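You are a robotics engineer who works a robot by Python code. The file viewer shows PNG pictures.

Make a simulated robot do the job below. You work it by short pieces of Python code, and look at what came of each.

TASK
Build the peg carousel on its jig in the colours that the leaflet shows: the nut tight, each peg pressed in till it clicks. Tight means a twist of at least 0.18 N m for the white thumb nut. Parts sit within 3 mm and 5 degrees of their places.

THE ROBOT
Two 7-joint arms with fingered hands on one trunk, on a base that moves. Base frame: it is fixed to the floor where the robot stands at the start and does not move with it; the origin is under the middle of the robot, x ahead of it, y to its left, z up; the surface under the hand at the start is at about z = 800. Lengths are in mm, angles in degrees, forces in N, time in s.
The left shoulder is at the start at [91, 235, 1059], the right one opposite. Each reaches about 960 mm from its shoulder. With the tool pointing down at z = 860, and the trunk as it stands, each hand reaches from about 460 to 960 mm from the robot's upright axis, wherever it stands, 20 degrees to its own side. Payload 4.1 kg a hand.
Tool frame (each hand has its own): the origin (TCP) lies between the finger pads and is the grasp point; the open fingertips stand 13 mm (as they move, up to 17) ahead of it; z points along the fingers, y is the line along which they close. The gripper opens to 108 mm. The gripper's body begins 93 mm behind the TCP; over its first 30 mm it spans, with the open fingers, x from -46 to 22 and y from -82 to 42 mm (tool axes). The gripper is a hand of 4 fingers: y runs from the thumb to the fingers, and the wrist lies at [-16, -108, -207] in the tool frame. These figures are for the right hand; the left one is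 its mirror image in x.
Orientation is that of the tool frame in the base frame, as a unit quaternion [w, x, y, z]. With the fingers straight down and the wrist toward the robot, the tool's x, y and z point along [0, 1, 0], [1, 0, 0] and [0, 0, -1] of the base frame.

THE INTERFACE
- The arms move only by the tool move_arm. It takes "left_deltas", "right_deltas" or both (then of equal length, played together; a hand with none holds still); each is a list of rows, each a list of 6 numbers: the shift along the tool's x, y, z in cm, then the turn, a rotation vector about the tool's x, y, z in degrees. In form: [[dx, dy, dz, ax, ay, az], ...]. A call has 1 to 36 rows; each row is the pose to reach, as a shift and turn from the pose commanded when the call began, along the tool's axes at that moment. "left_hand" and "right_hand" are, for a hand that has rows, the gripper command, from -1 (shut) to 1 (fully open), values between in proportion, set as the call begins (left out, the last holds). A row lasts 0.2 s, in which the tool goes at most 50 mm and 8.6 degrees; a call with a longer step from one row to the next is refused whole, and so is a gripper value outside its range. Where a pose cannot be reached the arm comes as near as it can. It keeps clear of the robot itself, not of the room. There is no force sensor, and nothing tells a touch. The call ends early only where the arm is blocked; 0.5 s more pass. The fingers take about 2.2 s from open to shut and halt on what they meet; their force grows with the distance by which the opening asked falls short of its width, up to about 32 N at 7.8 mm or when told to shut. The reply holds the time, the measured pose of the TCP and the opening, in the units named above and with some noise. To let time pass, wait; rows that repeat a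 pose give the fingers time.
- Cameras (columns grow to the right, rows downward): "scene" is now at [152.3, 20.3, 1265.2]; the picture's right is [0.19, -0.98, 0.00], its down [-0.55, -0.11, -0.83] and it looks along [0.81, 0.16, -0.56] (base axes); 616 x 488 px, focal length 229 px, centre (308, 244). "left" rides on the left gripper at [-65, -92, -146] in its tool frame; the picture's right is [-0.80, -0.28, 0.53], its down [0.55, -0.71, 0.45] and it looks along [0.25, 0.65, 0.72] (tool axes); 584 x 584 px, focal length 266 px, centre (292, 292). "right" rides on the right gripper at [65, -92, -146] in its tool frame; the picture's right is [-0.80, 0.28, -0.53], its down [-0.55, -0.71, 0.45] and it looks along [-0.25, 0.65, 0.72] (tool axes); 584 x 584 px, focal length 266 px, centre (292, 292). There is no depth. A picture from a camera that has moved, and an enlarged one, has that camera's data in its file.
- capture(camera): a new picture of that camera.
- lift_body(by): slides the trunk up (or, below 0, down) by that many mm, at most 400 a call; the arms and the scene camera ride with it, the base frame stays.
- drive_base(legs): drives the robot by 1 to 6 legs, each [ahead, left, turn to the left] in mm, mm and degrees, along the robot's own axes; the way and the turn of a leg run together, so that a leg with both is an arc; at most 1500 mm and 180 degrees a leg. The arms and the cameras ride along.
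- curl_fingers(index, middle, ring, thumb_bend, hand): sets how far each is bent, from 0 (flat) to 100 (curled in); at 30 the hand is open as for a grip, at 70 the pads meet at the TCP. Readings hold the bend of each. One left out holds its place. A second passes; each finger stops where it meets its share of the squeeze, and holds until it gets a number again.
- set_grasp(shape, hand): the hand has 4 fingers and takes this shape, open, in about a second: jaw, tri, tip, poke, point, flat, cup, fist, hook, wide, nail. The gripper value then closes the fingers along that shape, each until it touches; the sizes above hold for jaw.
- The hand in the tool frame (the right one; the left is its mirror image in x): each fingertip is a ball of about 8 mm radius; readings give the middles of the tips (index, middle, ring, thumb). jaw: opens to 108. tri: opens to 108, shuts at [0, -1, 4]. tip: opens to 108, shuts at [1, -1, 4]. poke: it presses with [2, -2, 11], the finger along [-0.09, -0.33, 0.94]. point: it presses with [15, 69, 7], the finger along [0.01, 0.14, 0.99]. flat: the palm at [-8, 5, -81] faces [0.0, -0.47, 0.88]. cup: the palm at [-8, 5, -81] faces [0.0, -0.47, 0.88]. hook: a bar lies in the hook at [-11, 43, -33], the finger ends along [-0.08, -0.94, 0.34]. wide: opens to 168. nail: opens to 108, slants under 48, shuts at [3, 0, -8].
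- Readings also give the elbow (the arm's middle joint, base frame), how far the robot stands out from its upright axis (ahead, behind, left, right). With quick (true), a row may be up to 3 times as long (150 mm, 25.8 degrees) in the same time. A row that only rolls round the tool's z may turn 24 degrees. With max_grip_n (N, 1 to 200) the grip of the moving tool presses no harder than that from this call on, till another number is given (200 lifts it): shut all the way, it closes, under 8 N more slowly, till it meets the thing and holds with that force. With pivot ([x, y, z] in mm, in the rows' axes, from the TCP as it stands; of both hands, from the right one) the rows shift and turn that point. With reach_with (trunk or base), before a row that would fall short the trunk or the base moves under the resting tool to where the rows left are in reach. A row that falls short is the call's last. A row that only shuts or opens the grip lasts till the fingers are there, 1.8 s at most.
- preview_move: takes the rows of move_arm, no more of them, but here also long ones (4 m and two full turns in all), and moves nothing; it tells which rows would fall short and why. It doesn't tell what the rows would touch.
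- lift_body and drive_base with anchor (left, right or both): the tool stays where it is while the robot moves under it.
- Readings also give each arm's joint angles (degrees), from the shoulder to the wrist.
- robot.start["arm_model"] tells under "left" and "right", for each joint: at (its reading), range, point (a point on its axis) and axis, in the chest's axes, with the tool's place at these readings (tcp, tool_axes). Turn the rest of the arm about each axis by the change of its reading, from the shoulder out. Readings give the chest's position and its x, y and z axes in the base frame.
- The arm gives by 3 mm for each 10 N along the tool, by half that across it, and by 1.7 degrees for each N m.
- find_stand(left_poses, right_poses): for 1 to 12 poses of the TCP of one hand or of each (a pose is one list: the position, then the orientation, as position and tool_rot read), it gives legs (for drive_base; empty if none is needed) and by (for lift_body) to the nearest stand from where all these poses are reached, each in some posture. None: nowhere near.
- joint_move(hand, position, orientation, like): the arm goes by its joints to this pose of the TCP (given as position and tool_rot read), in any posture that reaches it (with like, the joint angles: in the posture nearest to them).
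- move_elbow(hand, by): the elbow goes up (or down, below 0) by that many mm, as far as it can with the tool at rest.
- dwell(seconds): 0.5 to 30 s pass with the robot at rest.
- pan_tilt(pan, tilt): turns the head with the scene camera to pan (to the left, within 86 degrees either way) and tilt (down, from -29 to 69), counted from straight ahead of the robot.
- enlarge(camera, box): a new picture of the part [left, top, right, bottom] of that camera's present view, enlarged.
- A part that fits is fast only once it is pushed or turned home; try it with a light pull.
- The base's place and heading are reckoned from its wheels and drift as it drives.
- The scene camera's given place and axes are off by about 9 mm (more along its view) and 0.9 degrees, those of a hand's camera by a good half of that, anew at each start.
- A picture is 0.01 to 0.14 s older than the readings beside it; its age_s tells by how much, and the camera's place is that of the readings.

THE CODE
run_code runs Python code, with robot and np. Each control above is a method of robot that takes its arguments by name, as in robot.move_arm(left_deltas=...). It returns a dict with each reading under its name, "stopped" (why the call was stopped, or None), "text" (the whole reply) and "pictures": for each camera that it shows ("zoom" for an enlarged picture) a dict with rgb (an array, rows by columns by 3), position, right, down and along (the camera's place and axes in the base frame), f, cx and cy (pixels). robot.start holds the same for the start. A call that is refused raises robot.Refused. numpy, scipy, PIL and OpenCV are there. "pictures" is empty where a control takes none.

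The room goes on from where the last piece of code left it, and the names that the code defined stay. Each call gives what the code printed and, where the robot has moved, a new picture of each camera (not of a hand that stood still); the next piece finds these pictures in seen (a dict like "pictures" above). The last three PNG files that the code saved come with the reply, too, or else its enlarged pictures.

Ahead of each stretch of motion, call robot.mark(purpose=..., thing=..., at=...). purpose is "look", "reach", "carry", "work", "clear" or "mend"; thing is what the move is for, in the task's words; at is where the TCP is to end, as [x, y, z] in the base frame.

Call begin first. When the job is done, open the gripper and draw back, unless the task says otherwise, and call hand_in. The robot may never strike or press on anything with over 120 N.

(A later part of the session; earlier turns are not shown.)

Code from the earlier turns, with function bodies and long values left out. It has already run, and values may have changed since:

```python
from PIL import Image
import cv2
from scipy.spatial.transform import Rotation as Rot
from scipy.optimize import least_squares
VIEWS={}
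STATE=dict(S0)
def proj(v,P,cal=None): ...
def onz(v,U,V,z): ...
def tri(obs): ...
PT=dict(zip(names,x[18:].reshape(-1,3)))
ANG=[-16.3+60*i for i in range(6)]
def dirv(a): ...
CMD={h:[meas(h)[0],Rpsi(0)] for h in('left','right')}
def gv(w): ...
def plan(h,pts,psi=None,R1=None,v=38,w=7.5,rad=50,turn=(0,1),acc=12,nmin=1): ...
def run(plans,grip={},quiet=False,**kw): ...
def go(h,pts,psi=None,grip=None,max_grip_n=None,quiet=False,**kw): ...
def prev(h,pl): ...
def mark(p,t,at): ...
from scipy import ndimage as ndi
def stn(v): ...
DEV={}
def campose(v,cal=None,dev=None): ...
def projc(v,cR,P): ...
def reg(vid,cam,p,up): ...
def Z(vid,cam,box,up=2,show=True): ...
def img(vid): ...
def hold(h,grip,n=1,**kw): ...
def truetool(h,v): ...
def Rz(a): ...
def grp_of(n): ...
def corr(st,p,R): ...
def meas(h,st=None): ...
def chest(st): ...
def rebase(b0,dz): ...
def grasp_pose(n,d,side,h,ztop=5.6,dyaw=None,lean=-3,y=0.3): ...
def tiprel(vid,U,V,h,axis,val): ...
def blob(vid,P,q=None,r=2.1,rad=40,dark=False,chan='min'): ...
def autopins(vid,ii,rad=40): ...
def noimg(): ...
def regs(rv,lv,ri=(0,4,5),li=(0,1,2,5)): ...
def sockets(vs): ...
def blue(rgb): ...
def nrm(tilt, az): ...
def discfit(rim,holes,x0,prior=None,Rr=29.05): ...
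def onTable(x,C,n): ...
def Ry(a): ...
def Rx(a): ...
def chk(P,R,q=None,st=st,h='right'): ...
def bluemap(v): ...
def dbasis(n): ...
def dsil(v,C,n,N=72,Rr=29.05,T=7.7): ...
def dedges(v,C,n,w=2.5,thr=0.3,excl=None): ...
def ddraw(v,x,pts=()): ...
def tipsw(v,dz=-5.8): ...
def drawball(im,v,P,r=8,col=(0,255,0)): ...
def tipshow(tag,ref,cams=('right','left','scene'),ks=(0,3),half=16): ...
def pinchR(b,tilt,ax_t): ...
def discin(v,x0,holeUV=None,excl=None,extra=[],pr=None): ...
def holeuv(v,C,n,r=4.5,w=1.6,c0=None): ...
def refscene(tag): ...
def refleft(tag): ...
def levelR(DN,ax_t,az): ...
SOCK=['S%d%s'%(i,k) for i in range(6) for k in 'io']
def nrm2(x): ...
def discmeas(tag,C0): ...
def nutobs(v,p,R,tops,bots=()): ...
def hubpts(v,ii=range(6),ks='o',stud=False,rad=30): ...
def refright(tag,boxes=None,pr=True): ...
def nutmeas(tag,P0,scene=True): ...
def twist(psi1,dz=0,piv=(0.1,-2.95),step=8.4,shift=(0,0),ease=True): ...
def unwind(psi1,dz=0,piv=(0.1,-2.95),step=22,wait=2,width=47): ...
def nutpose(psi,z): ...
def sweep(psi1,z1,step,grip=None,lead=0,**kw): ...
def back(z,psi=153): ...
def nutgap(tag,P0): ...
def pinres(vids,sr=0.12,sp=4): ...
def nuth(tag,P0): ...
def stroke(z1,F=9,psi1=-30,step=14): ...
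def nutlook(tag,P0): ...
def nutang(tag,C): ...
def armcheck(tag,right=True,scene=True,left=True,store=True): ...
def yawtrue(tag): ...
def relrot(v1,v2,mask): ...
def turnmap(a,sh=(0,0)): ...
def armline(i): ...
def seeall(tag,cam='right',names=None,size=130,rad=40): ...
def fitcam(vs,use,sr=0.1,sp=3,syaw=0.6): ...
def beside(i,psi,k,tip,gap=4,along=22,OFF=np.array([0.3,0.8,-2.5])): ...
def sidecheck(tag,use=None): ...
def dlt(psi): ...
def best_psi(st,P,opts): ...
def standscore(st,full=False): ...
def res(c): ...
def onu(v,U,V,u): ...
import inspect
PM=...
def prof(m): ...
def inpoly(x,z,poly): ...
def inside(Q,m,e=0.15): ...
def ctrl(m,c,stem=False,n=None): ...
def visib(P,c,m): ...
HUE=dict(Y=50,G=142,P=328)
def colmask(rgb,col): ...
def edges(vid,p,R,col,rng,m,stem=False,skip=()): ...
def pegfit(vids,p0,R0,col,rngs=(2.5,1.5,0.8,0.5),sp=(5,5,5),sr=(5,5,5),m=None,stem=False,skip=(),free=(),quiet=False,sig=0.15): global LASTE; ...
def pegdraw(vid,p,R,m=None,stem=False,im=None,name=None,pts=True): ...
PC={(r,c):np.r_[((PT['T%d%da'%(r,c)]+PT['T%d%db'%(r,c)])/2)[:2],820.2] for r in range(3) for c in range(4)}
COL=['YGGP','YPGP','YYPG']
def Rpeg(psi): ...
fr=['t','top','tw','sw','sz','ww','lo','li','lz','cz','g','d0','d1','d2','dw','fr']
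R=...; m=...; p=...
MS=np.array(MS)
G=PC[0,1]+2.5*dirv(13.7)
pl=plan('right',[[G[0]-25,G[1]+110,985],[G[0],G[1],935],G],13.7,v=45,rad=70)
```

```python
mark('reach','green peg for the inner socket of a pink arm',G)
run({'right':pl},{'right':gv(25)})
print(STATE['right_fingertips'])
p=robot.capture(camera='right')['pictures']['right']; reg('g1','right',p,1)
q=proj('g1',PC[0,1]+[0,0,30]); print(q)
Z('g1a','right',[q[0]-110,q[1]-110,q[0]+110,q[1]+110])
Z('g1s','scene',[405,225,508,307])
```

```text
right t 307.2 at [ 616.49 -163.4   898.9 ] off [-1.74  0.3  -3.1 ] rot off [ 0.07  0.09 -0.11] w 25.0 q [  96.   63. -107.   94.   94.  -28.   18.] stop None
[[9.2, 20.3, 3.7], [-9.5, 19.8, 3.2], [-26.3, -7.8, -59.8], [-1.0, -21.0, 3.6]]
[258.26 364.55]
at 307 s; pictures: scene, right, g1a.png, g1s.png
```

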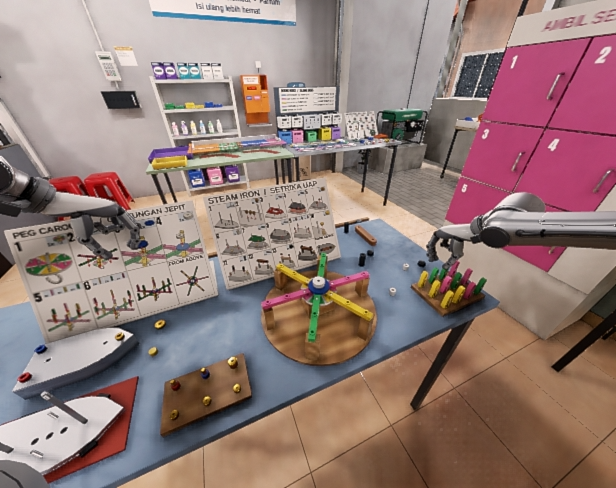

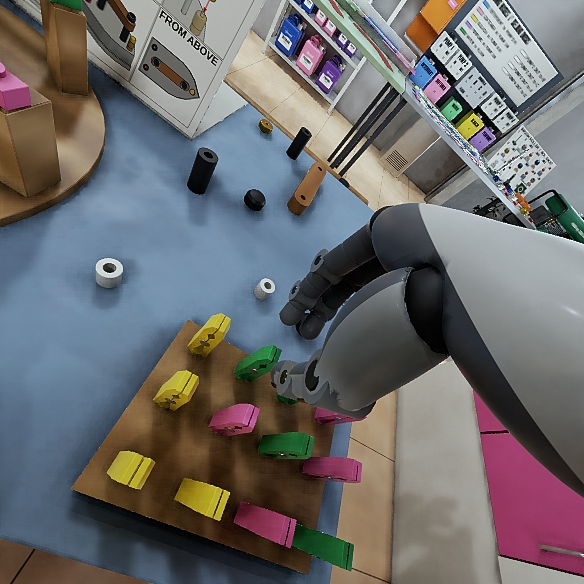

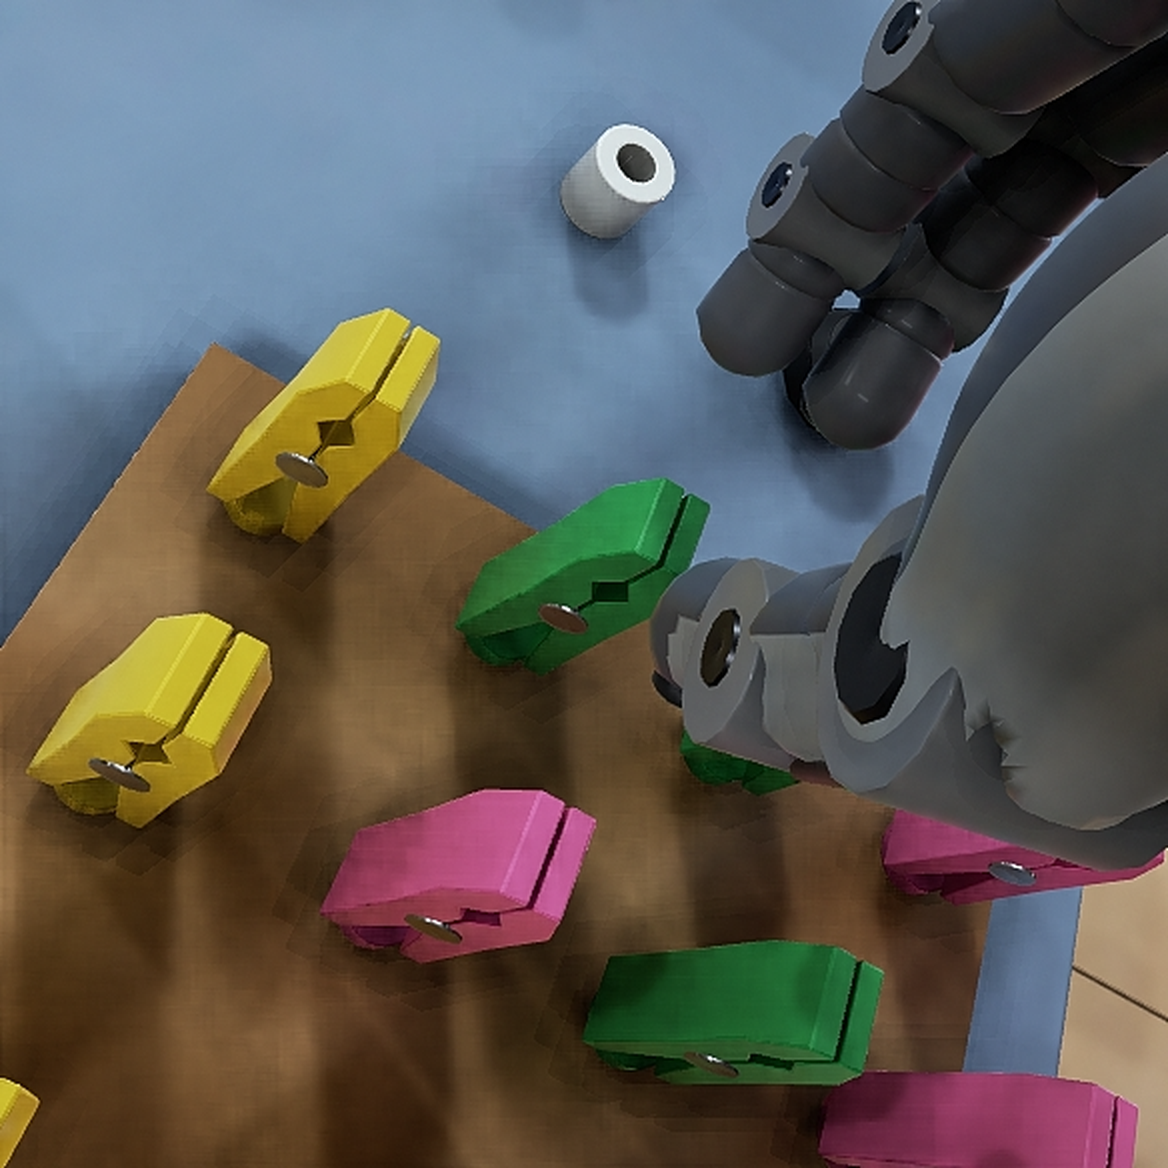

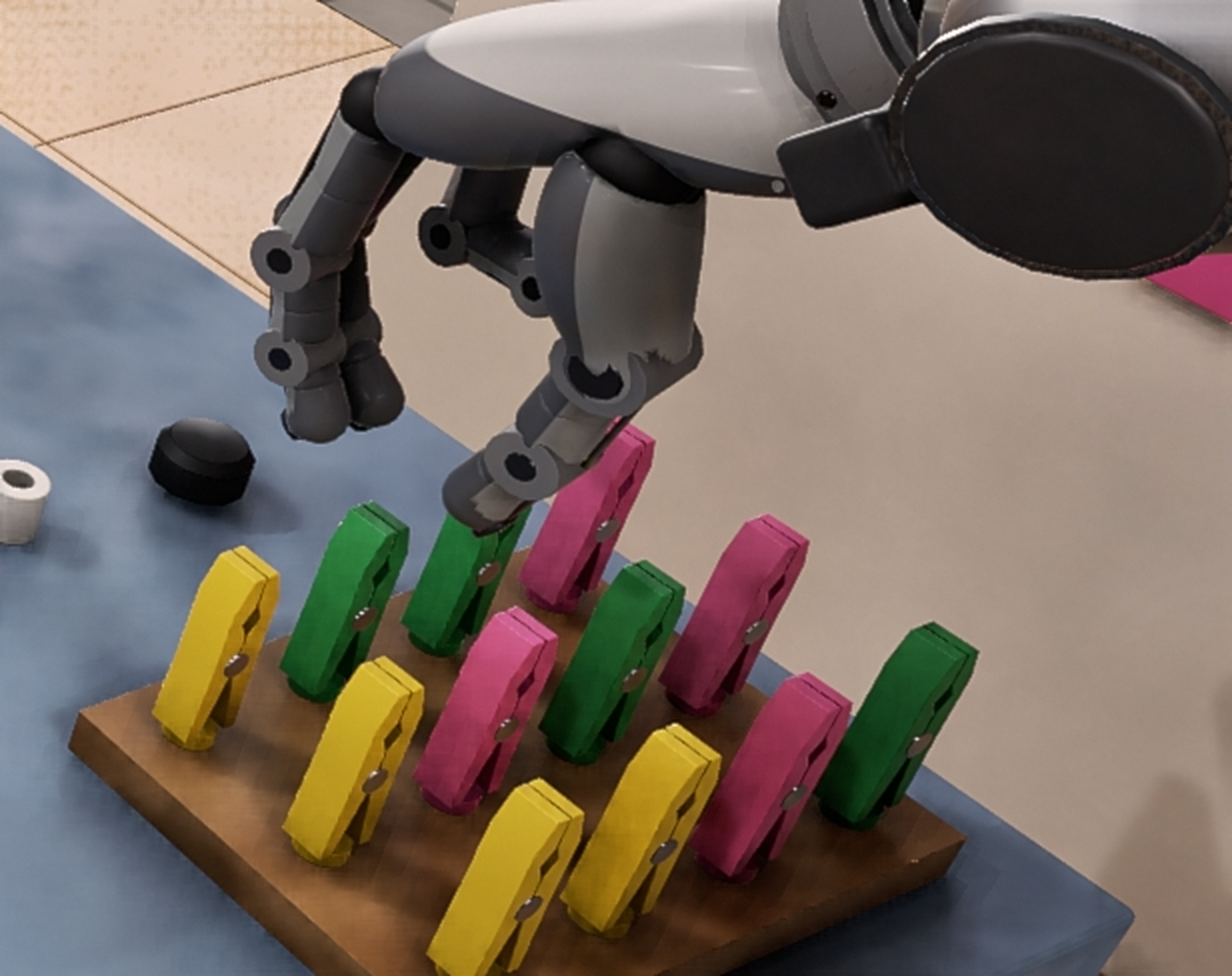

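```python
def traycam(vids,rcs,rngs=(3,1.5,0.8,0.5),sr=0.15,d0=None,quiet=False):
    v0=VIEWS[vids[0]]; key=stn(v0); x=np.zeros(6) if d0 is None else np.array(d0,float)
    for rng in rngs:
        DEV[key]=x.copy(); E=[]
        for v in vids:
            for rc in rcs:
                e=edges(v,PC[rc],Rpeg(13.7),COL[rc[0]][rc[1]],rng,PM)
                if len(e['i'])>15: e['W']=PC[rc]+e['P'][e['i']]@Rpeg(13.7).T; E.append(e)
        def res(d):
            cR=campose(v0,None,{key:d})
            return np.r_[np.concatenate([((projc(VIEWS[e['vid']],cR,e['W'])-e['q'])*e['n']).sum(1)/e['sc']/0.3 for e in E]),d[:3]/3,d[3:5]/sr,d[5]/0.6]
        s=least_squares(res,x,loss='cauchy',f_scale=max(0.7,rng*1.2)); x=s.x
    DEV[key]=x; global LASTE; LASTE=E
    if not quiet: print('traycam dev',x.round(2),'n',[len(e['i']) for e in E],'med %.2f'%(np.median(np.abs(s.fun[:-6]))*0.3))
    return x
traycam(['g1a'],[(0,0),(0,1),(1,0),(1,1),(1,2)])
traycam(['g1s'],[(0,0),(0,1),(1,0),(1,1),(1,2),(2,0),(2,1),(2,2),(2,3),(1,3)],rngs=(4,2,1,0.8))
p,R=truetool('right','g1a'); print('true',p,'true-cmd',p-CMD['right'][0],np.degrees(Rot.from_matrix(R@CMD['right'][1].T).as_rotvec()))
pp,Rp=pegfit(['g1a'],PC[0,1],Rpeg(13.7),'G',rngs=(0.8,0.5),sp=(1,1,0.3))
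print('peg in tool',R.T@(pp+[0,0,60]-p))
for nm,o in dict(thumbjoint=[('g1a',720,647),('g1s',520,464)],idxjoint=[('g1a',777,184),('g1s',280,358)],idx2=[('g1a',901,28),('g1s',280,261)],th2=[('g1a',868,638),('g1s',596,378)]).items():
    P=tri(o); print(nm,R.T@(P-p),[np.round(proj(v,P)-[U,V],1) for v,U,V in o])
im=img('g1s')
for T in tipsw('g1a')[[0,1,3]]: drawball(im,'g1s',T)
pegdraw('g1s',pp,Rp,im=im,pts=False)
im=img('g1a')
for T in tipsw('g1a')[[0,1,3]]: drawball(im,'g1a',T)
pegdraw('g1a',pp,Rp,im=im);
```

```text
traycam dev [-0.47 -0.15  0.58 -0.15 -0.18  0.1 ] n [140, 148, 153, 152, 99] med 0.09
traycam dev [-3.44  0.27 -3.98 -0.22 -0.31 -0.02] n [122, 126, 134, 148, 100, 108, 126, 134, 93, 156] med 0.16
true [ 616.57 -163.76  899.93] true-cmd [-1.66 -0.06 -2.07] [-0.08 -0.09 -0.01]
pegfit n [149] med 0.06 dx [-0.11  0.06 -0.04  0.07  0.08 -0.1 ] sd [0.07 0.1  0.25 0.08 0.07 0.21] {}
peg in tool [-0.2  -0.84 19.78]
thumbjoint [  7.67 -32.78 -24.06] [array([ 0.5, -2.5]), array([0.9, 0.7])]
idxjoint [ 17.23  28.48 -16.47] [array([-0.6,  0.8]), array([-0.2, -0.5])]
idx2 [ 19.38  35.92 -42.81] [array([-1.2,  1.2]), array([-0.1, -0.8])]
th2 [ 12.1 -42.9 -58.8] [array([-0.4,  1.7]), array([-0.5, -0.4])]
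at 307 s; pictures: g1s.png, g1a.png
```

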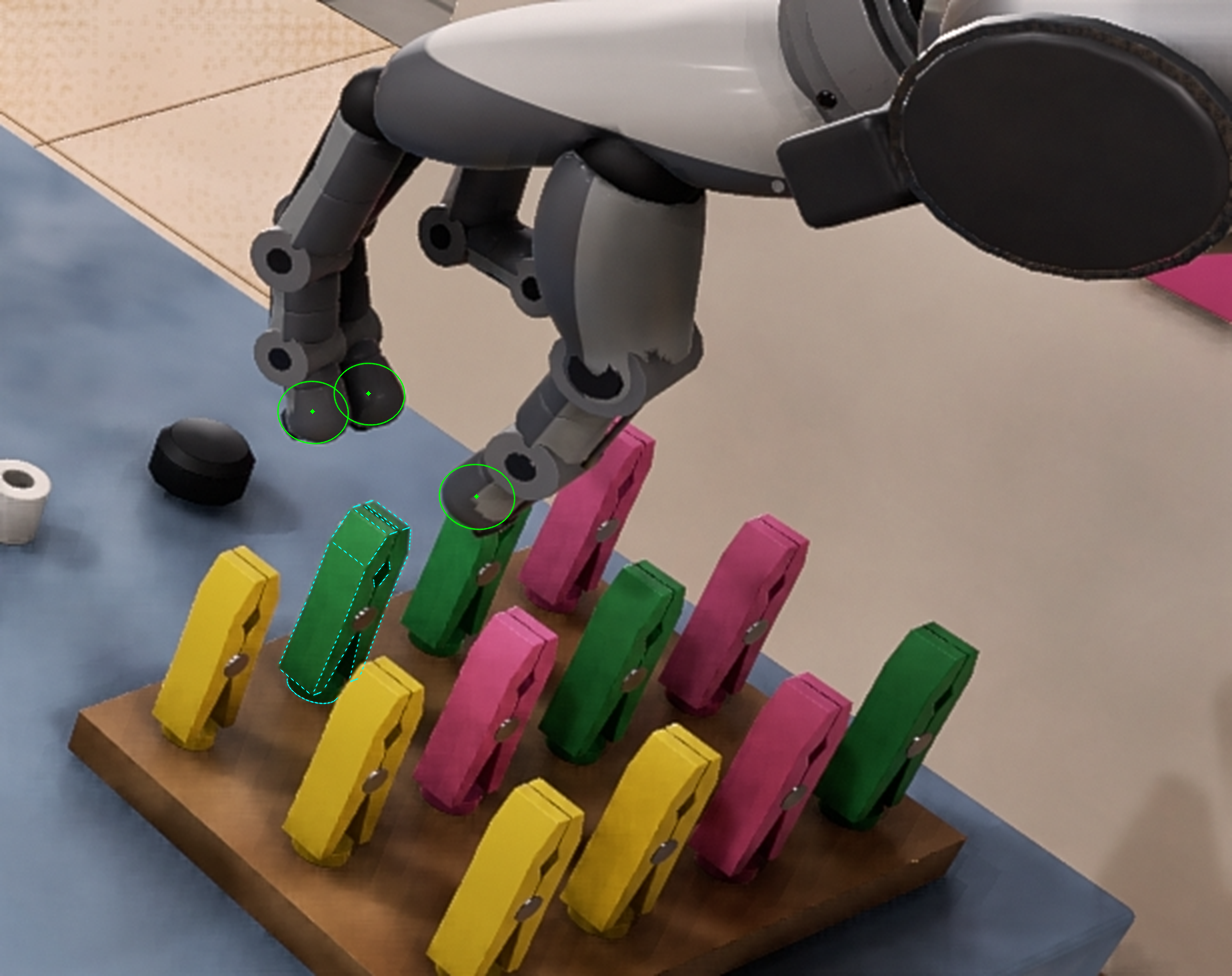

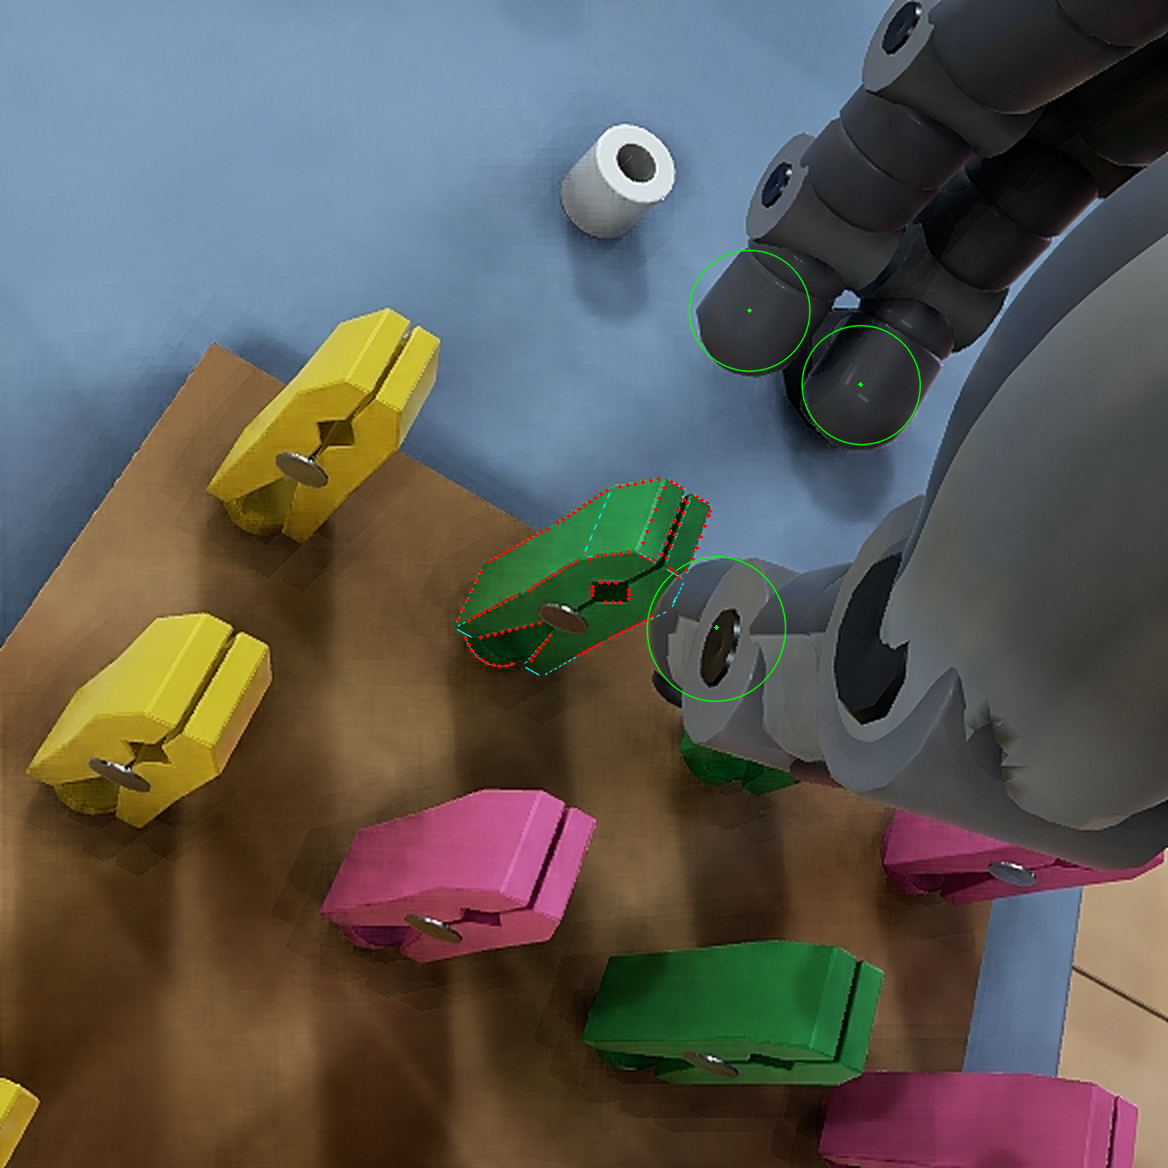

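```python
OFFT=p-CMD['right'][0]
T=pp+2.5*dirv(13.7); T[2]=864.2
mark('reach','green peg',T)
go('right',[[*(T-OFFT)[:2],886],T-OFFT],13.7,grip=gv(22),v=14,acc=6,rad=8)
hold('right',-1,1,max_grip_n=25)
def pegview(tag,P,size=130,show=True):
    p=robot.capture(camera='right')['pictures']['right']; reg(tag,'right',p,1); q=proj(tag,P)
    Z(tag+'a','right',[q[0]-size/2,q[1]-size/2,q[0]+size/2,q[1]+size/2],show=show); return q
q=pegview('g2',PC[0,1]+[0,0,30],110)
Z('g2b','right',[130,270,370,510],show=False)
Z('g2s','scene',[405,235,508,317])
```

```text
right t 308.6 at [ 619.09 -162.11  864.4 ] off [-0.83  1.42 -1.87] rot off [ 0.07  0.09 -0.11] w 21.2 q [  92.   61. -108.   93.   89.  -25.   21.] stop None
right t 309.7 at [ 619.19 -162.11  864.4 ] off [-0.73  1.42 -1.87] rot off [ 0.07  0.09 -0.11] w 7.8 q [  92.   61. -108.   93.   89.  -25.   21.] stop None
[[8.5, 8.8, 3.5], [-9.1, 9.6, 3.7], [-26.8, -7.3, -61.5], [-0.7, -13.6, 2.1]] [69.0, 69.0, 96.0, 66.0]
at 310 s; pictures: scene, right, g2a.png, g2s.png
```

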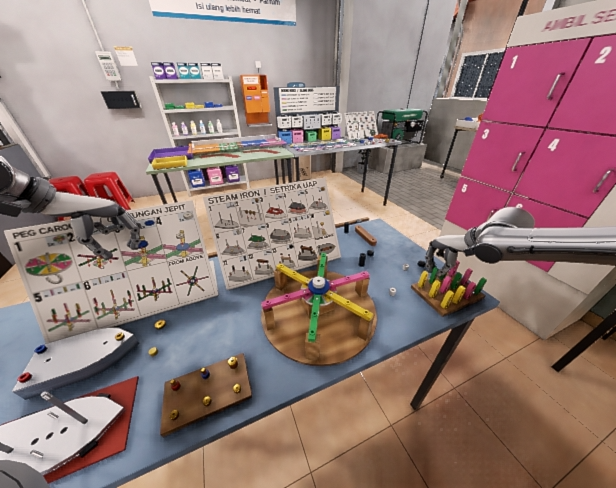

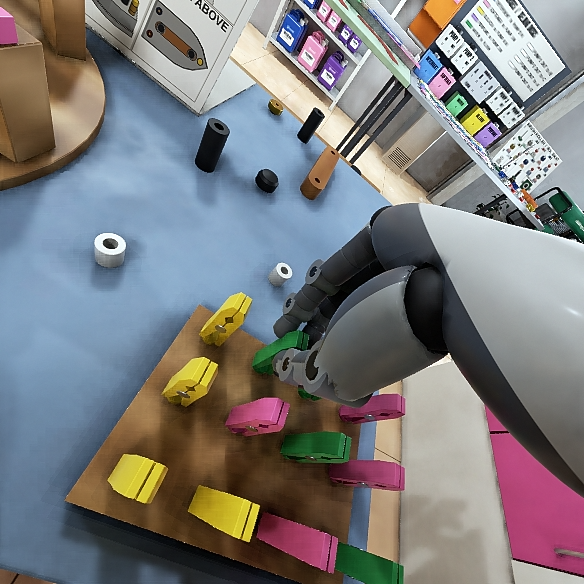

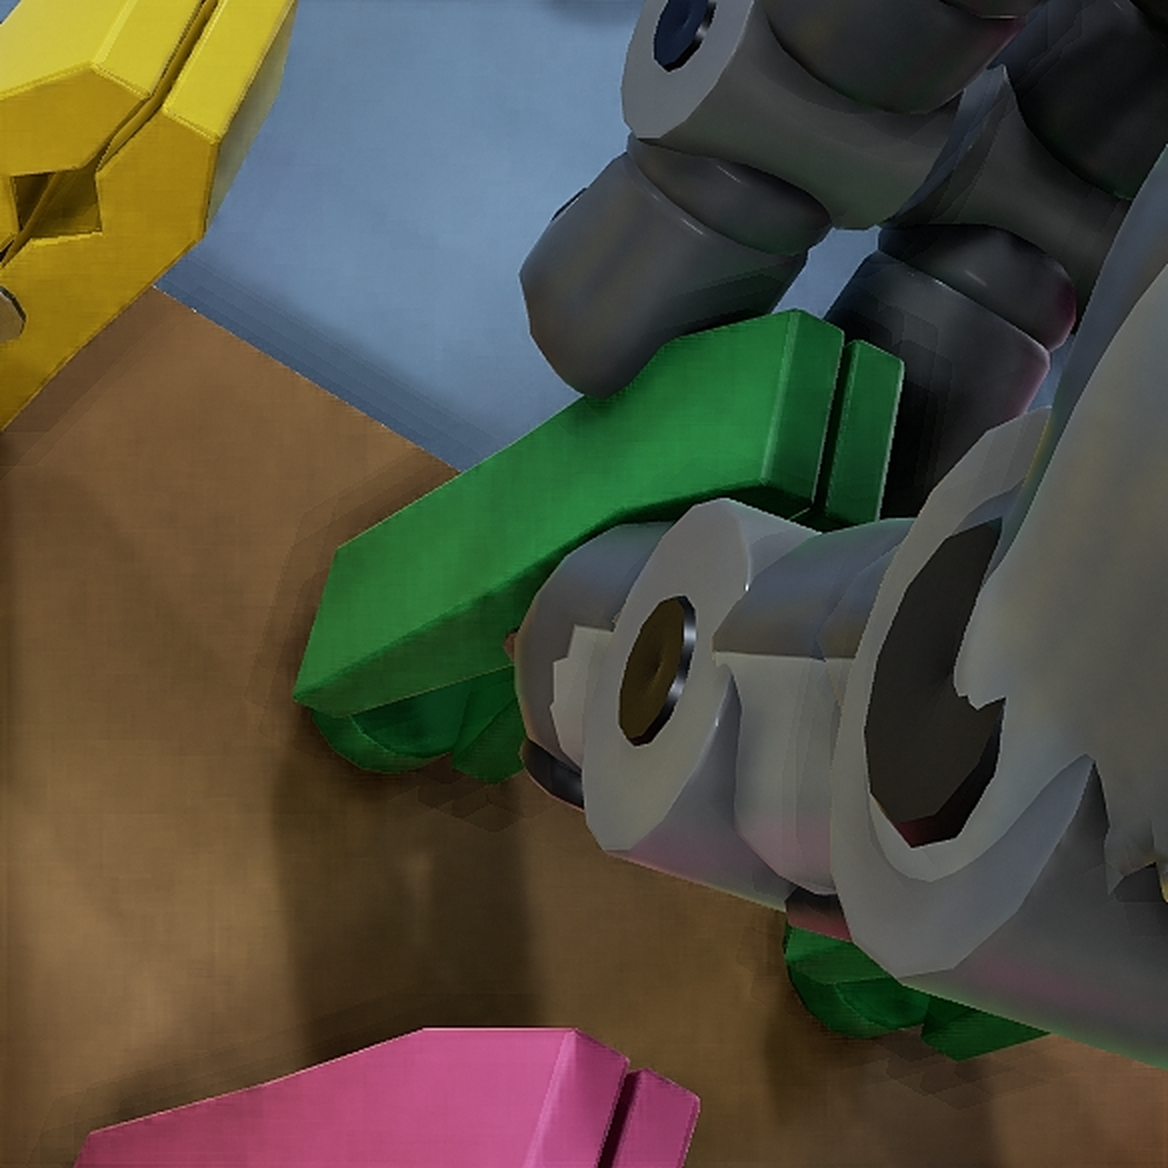

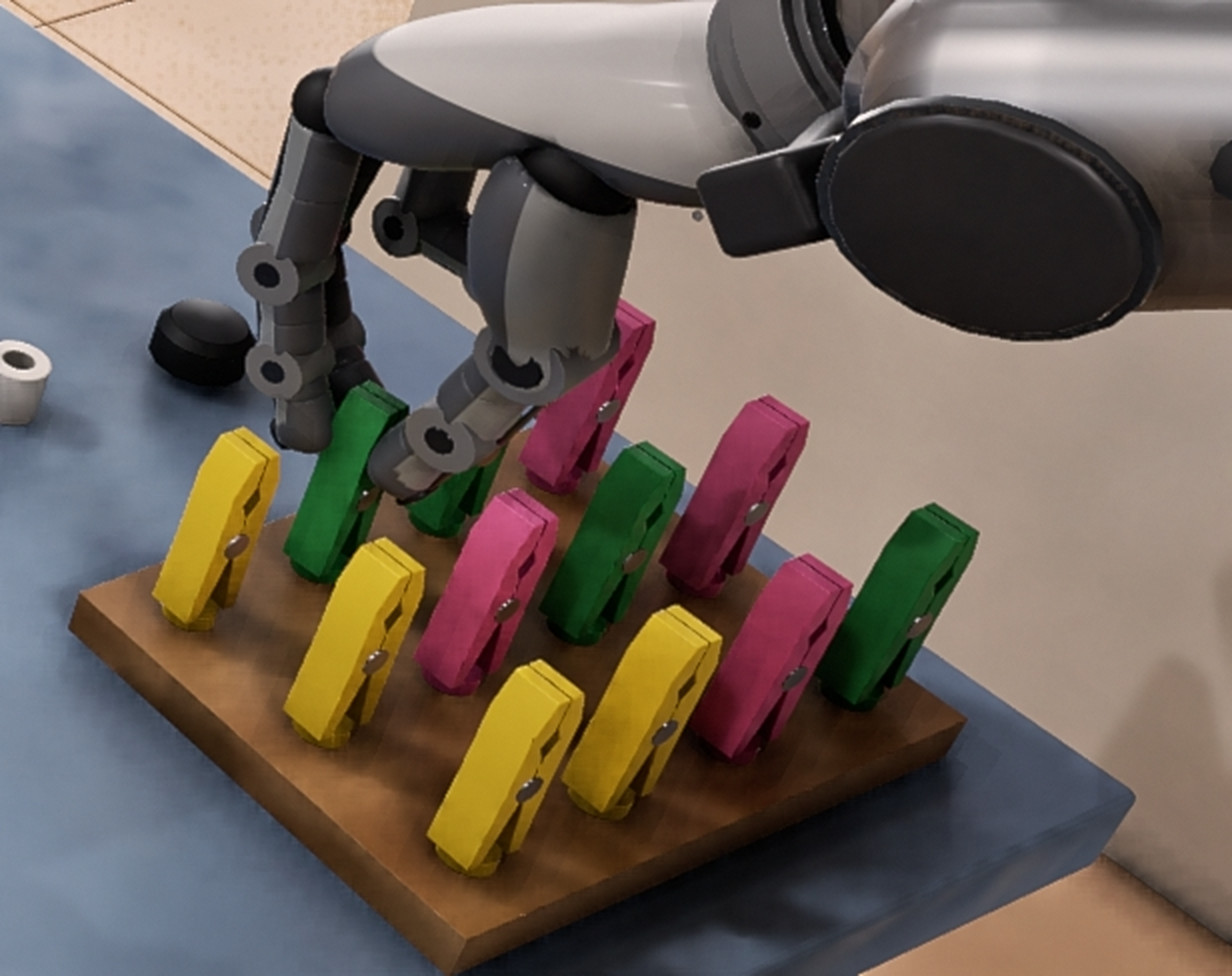

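```python
def occl(vid,W):
    """points hidden by the thumb or pressed by the index (tool-frame capsules)"""
    v=VIEWS[vid]
    if v['cam']!='right': return np.zeros(len(W),bool)
    p,R=truetool('right',vid); c=campose(v)[0]; T=np.array(v['st']['right_fingertips'])+[0,0,-5.8]; th=T[3]
    S=[(th+t*np.array([0,-12,-22.]),9.6+1.2*t) for t in np.linspace(0,1,5)]+[(th+np.array([0,-12,-22.])+t*np.array([0,-10,-35.]),10.5+2*t) for t in np.linspace(0,1,5)]+[(th+[0,-7,4],6)]
    d=W-c; L=np.linalg.norm(d,axis=1); d=d/L[:,None]; o=np.zeros(len(W),bool)
    for q,r in S:
        q=p+R@q-c; t=d@q; o|=(np.linalg.norm(q-d*t[:,None],axis=1)<r)&(t<L+8)
    o|=np.linalg.norm(W-(p+R@T[0]),axis=1)<9.3
    return o
_e0=edges
src=inspect.getsource(_e0).replace("ok=visib(P,c,m)&~np.isin(K,skip)","ok=visib(P,c,m)&~np.isin(K,skip)&~occl(vid,p+P@R.T)").replace('def edges','def edges')
exec(src)
traycam(['g2b'],[(0,0),(1,0),(1,1),(1,2),(2,0)])
DEV[stn(VIEWS['g2s'])]=DEV[stn(VIEWS['g1s'])].copy()
traycam(['g2s'],[(0,0),(1,0),(1,1),(1,2),(2,0),(2,1),(2,2),(2,3),(1,3)],rngs=(2,1,0.8),d0=DEV[stn(VIEWS['g1s'])])
p,R=truetool('right','g2a'); print('true',p,'true-cmd',p-CMD['right'][0])
pp,Rp=pegfit(['g2a'],PC[0,1],Rpeg(13.7),'G',rngs=(2,1.2,0.8,0.5),sp=(3,3,3))
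pp,Rp=pegfit(['g2a','g2s'],PC[0,1],Rpeg(13.7),'G',rngs=(2,1.2,0.8,0.5),sp=(1,1,0.3))
def intool(vid,pp,Rp):
    p,R=truetool('right',vid); a=R.T@(pp-p); Q=R.T@Rp
    print('flange in tool',a.round(2),'grip point',(a+Q[:,2]*45).round(2),'tilt xyz',np.degrees(Rot.from_matrix(Q@np.diag([-1,1,-1])).as_rotvec()).round(2)); return a,Q
HP=intool('g2a',pp,Rp)
pegdraw('g2a',pp,Rp);
```

```text
traycam dev [-1.51 -0.79 -0.54 -0.06 -0.11  0.12] n [145, 160, 159, 109, 45] med 0.09
traycam dev [-1.76 -1.2  -0.42 -0.05 -0.09  0.01] n [157, 167, 170, 114, 173, 162, 145, 108, 156] med 0.16
true [ 618.06 -162.82  864.11] true-cmd [-1.86  0.71 -2.16]
pegfit n [101] med 0.07 dx [-0.05 -0.39  0.07 -0.75 -0.18  6.29] sd [0.17 0.28 0.61 0.17 0.15 0.32] {}
pegfit n [101, 109] med 0.05 dx [-0.22 -0.76  0.82 -0.6  -0.37  6.24] sd [0.07 0.1  0.15 0.09 0.07 0.3 ] {}
flange in tool [-0.69 -3.32 43.08] grip point [-0.36 -2.85 -1.91] tilt xyz [ 0.63 -0.38 -6.23]
at 310 s; pictures: g2a.png
```

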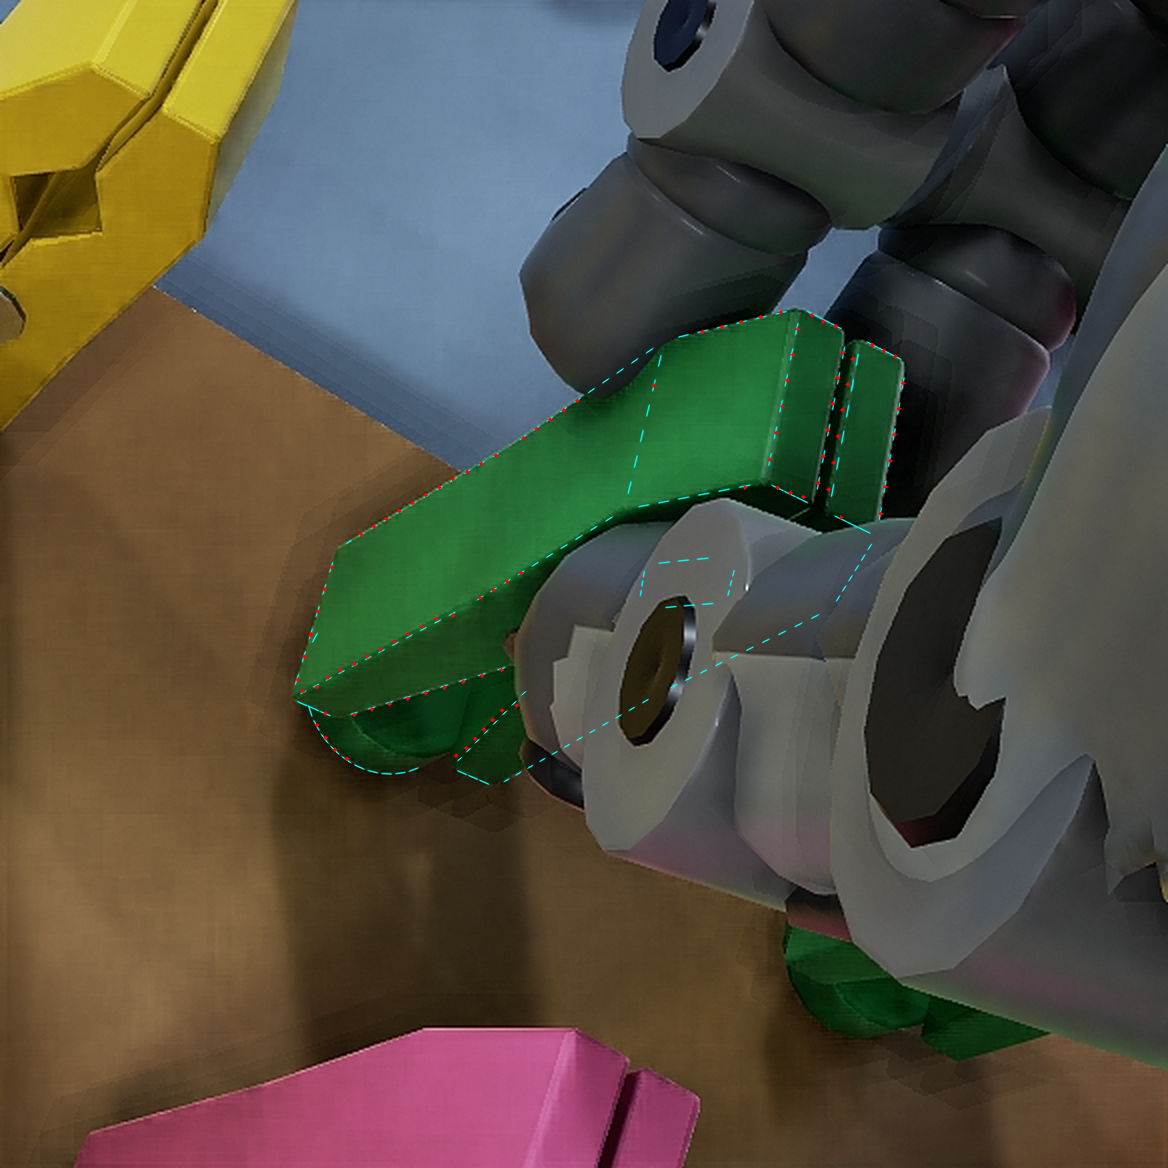

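```python
def toolfor(P,psi_peg,HP):
    R=Rpeg(psi_peg)@HP[1].T; return np.array(P,float)-R@HP[0],R
def psiR(R,near):
    a=np.degrees(np.arctan2(R[1,1],R[0,1])); return near+(a-near+180)%360-180
ZS=901.7
H_,RH=toolfor(PT['S2i']+[0,0,22],ANG[2]-90,HP); OFFC=np.array([0.5,0.1,-2.7])
c0=CMD['right'][0]
pl=plan('right',[[c0[0],c0[1],1005],[*(H_-OFFC)[:2],1010],H_-OFFC],psiR(RH,10),R1=RH,v=42,acc=10,rad=55,turn=(0.15,0.85))
print(np.array([p for p,R in pl[0]]).round(0)); prev('right',pl)
```

```text
[[ 620. -164.  871.]
 [ 620. -164.  886.]
 [ 620. -164.  910.]
 [ 620. -164.  944.]
 [ 619. -156.  984.]
 [ 615. -121. 1005.]
 [ 610.  -80. 1006.]
 [ 605.  -39. 1006.]
 [ 600.    2. 1007.]
 [ 595.   43. 1007.]
 [ 590.   84. 1008.]
 [ 585.  125. 1008.]
 [ 580.  167. 1009.]
 [ 575.  208. 1009.]
 [ 570.  248. 1009.]
 [ 566.  282. 1005.]
 [ 564.  299.  989.]
 [ 564.  300.  974.]
 [ 564.  300.  969.]]
19 rows; every row is in reach
right fingertips at the last pose, as now bent (base frame): [[568.0, 314.0, 963.0], [571.0, 295.0, 963.0], [555.0, 276.0, 1029.0], [547.0, 302.0, 964.0]]
at 310 s; pictures: scene
```

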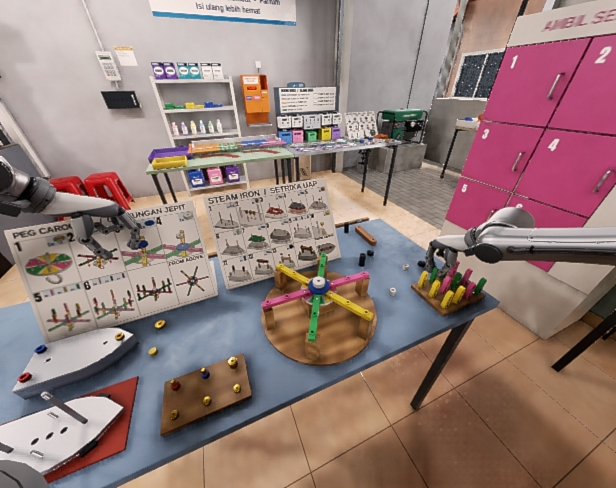

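```python
def softstart(pl,zs=(3,9)):
    c0,R0=CMD['right']; ps=[q for q in pl[0] if np.linalg.norm(q[0]-c0)>zs[-1]+5]
    return [(c0+[0,0,z],R0) for z in zs]+ps,pl[1]
mark('carry','green peg to the inner socket of a pink arm',H_)
run({'right':softstart(pl)})
print(STATE['right_fingertips'])
q=pegview('h1',PT['S2i']+[0,0,40],110)
Z('h1s','scene',[258,235,378,330])
Z('h1l','left',[420,0,584,164])
```

```text
right t 314.2 at [565.23 302.51 967.4 ] off [ 1.51  2.42 -2.1 ] rot off [-0.13  0.25 -0.28] w 2.6 q [ 114.   27. -100.  115.   62.  -57.  101.] stop None
[[5.7, 13.2, 5.7], [-9.7, 1.1, 1.2], [-26.9, -5.7, -70.2], [0.7, -8.4, 2.7]]
at 314 s; pictures: scene, right, h1a.png, h1s.png, h1l.png
```

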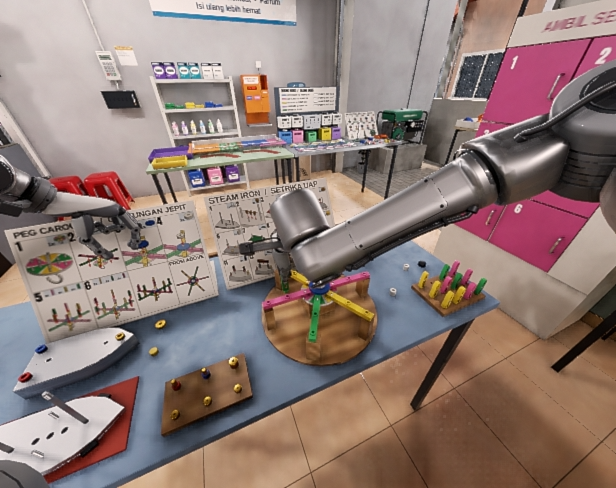

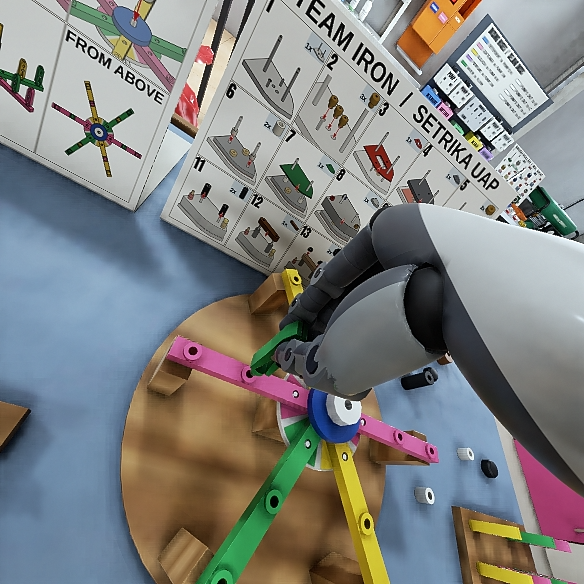

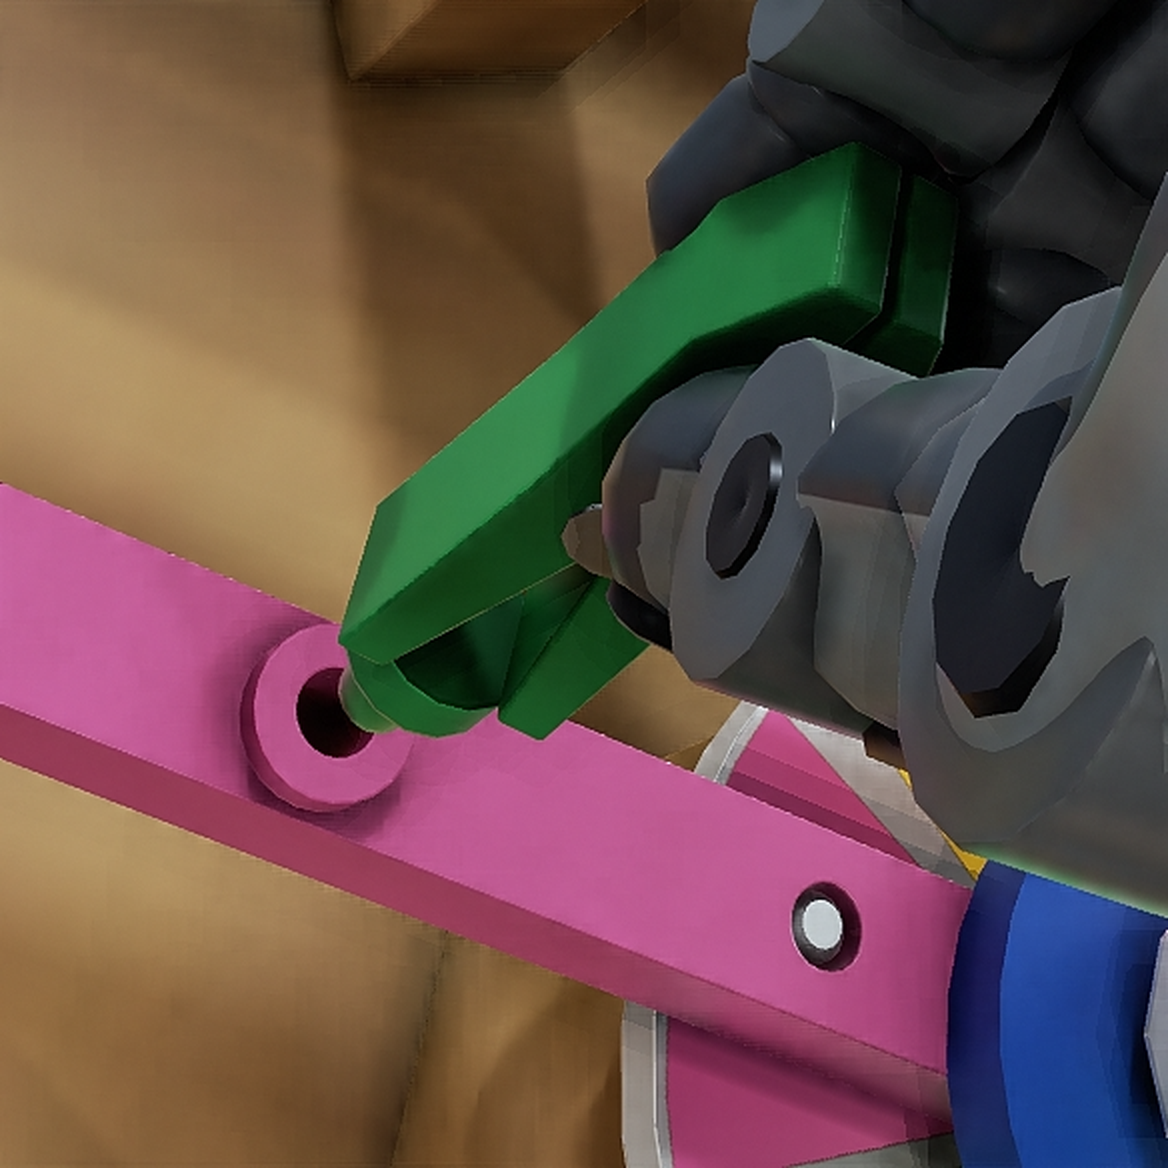

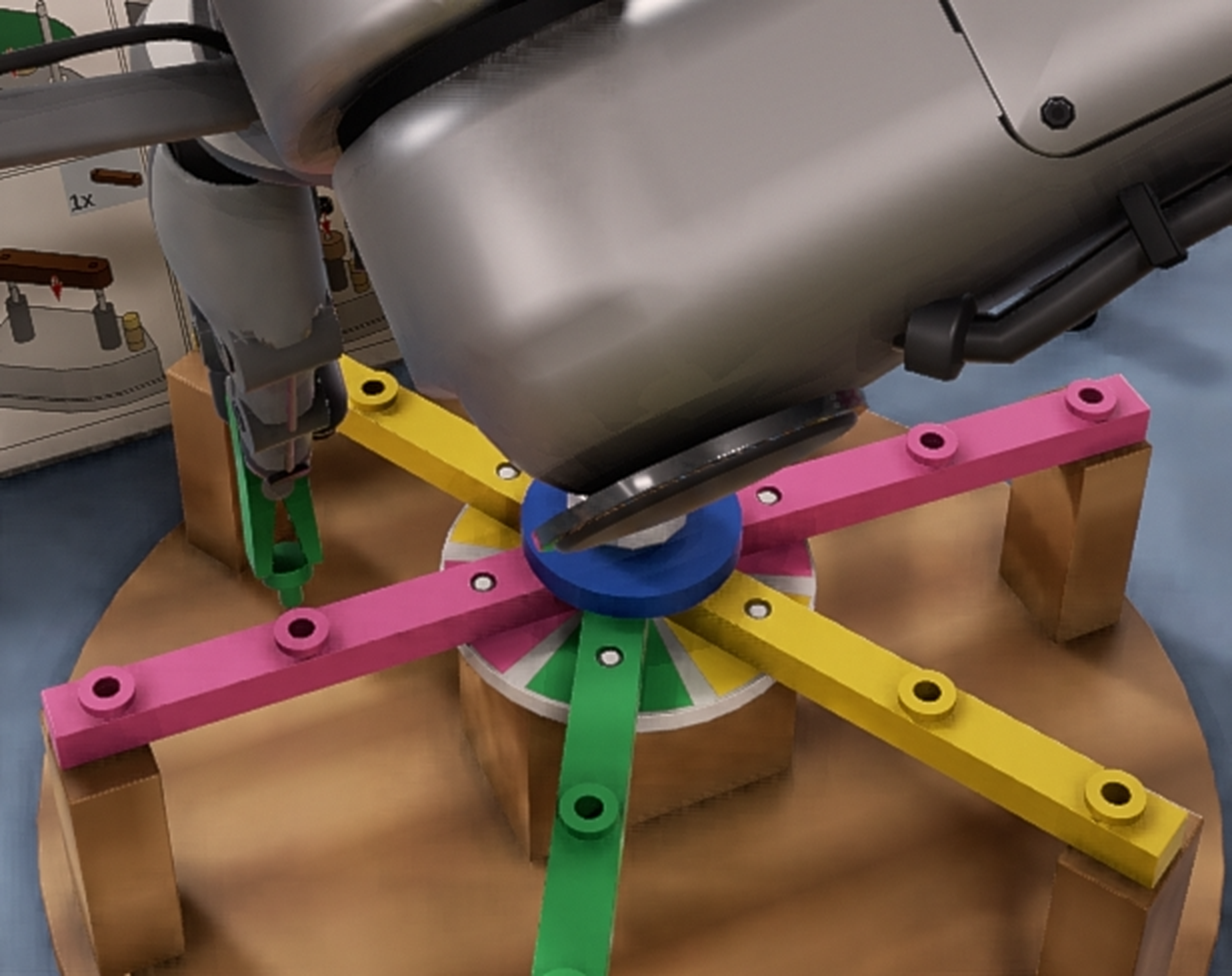

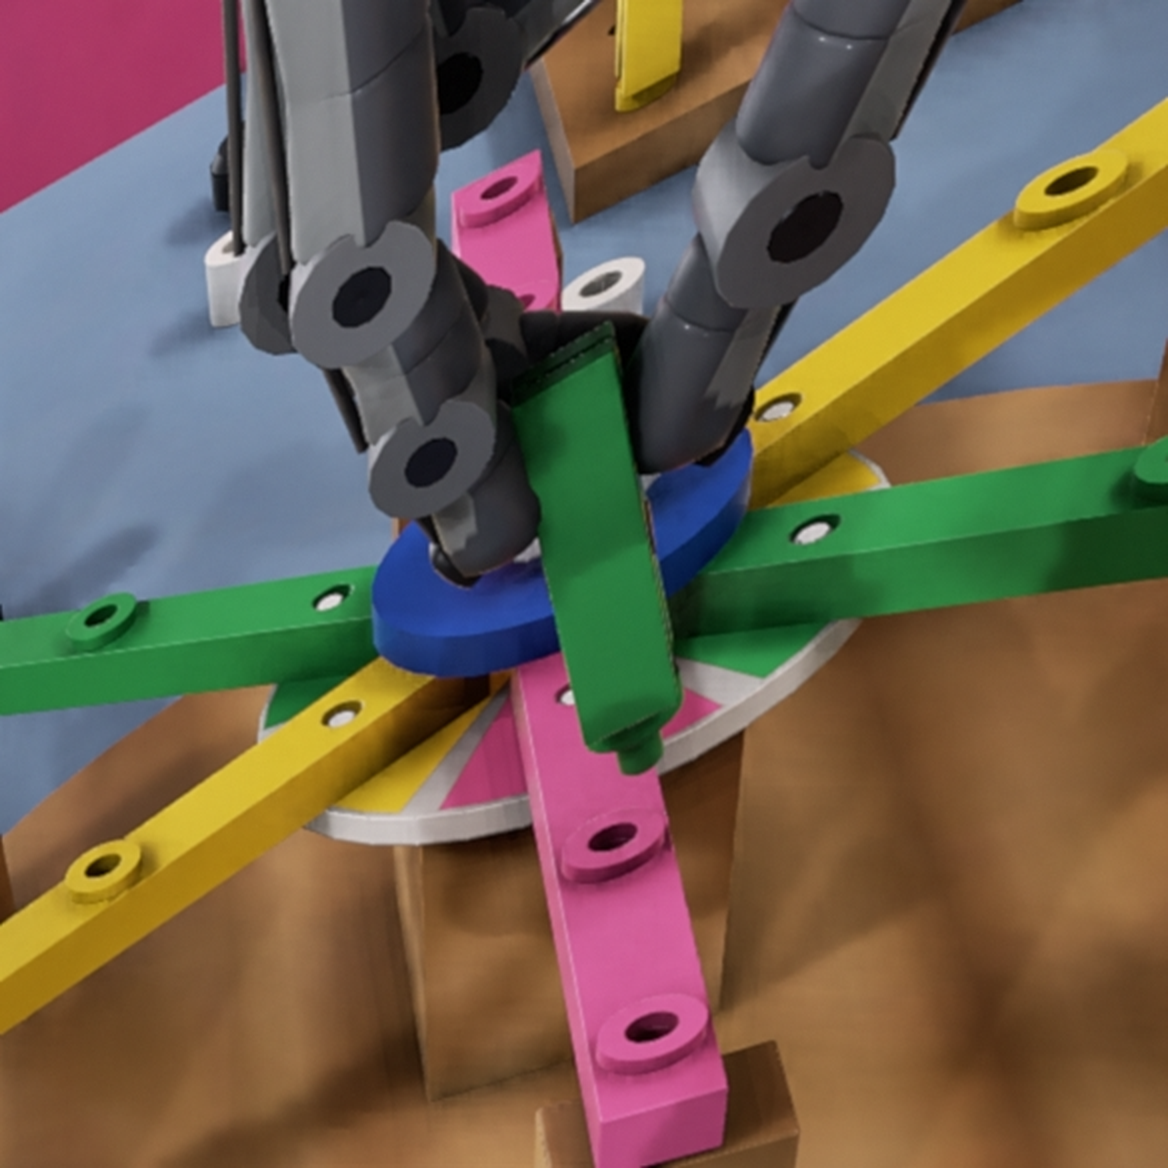

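```python
def sockcam(tag,cam,extra=(),names=None,size=130,sr=0.15,rad=40,excl=()):
    vs,out=seeall(tag,cam,names=names,size=size,rad=rad); use=[n for n in out if n not in excl]
    fitcam(vs,use,sr=sr,sp=4)
    print({n:np.round(onz(out[n][0],out[n][1],out[n][2],PT[n][2])-PT[n],1)[:2].tolist() for n in out}); return vs,out
vr,outr=sockcam('h1R','right',excl=['S2i'])
vs_,outs=sockcam('h1S','scene',size=103,names=SOCK)
vl,outl=sockcam('h1L','left',size=110,rad=60)
```

```text
dev [-0.25 -0.37 -1.01 -0.06 -0.11  0.  ] n 10 rms 0.85
{'S2i': [0.2, -0.0], 'S2o': [0.1, -0.1], 'S3i': [0.1, -0.1], 'S4i': [-0.0, -0.0], 'p4o': [-0.1, 0.1], 'p2o': [-0.1, 0.2], 'p3o': [-0.1, 0.1], 'p5o': [-0.1, 0.1], 'S1o': [0.1, 0.1], 'S5i': [0.1, -0.0], 'S5o': [0.0, -0.1]}
dev [-0.6  -0.79 -1.46  0.01 -0.02 -0.01] n 9 rms 0.2
{'S1i': [-0.3, 0.1], 'S2i': [0.0, 0.0], 'S2o': [0.1, -0.0], 'S3i': [0.1, -0.0], 'S3o': [-0.0, -0.0], 'S5i': [0.1, -0.0], 'S5o': [0.1, -0.1], 'S4i': [-0.0, 0.1], 'S4o': [-0.1, 0.0]}
dev [-0.82 -0.61  0.62  0.01 -0.1   0.03] n 12 rms 1.28
{'S1i': [-0.1, 0.1], 'S1o': [-0.0, 0.0], 'S0i': [0.2, -0.0], 'S0o': [-0.3, -0.7], 'p0o': [0.1, 0.3], 'p1o': [0.1, 0.3], 'S5o': [0.1, -0.3], 'p4o': [-0.1, 0.2], 'S2i': [0.1, -0.1], 'p3o': [-0.1, 0.2], 'S2o': [-0.0, -0.3], 'S4i': [-0.0, -0.1]}
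at 314 s; pictures: 884_zoom.png, 885_zoom.png, 886_zoom.png
```

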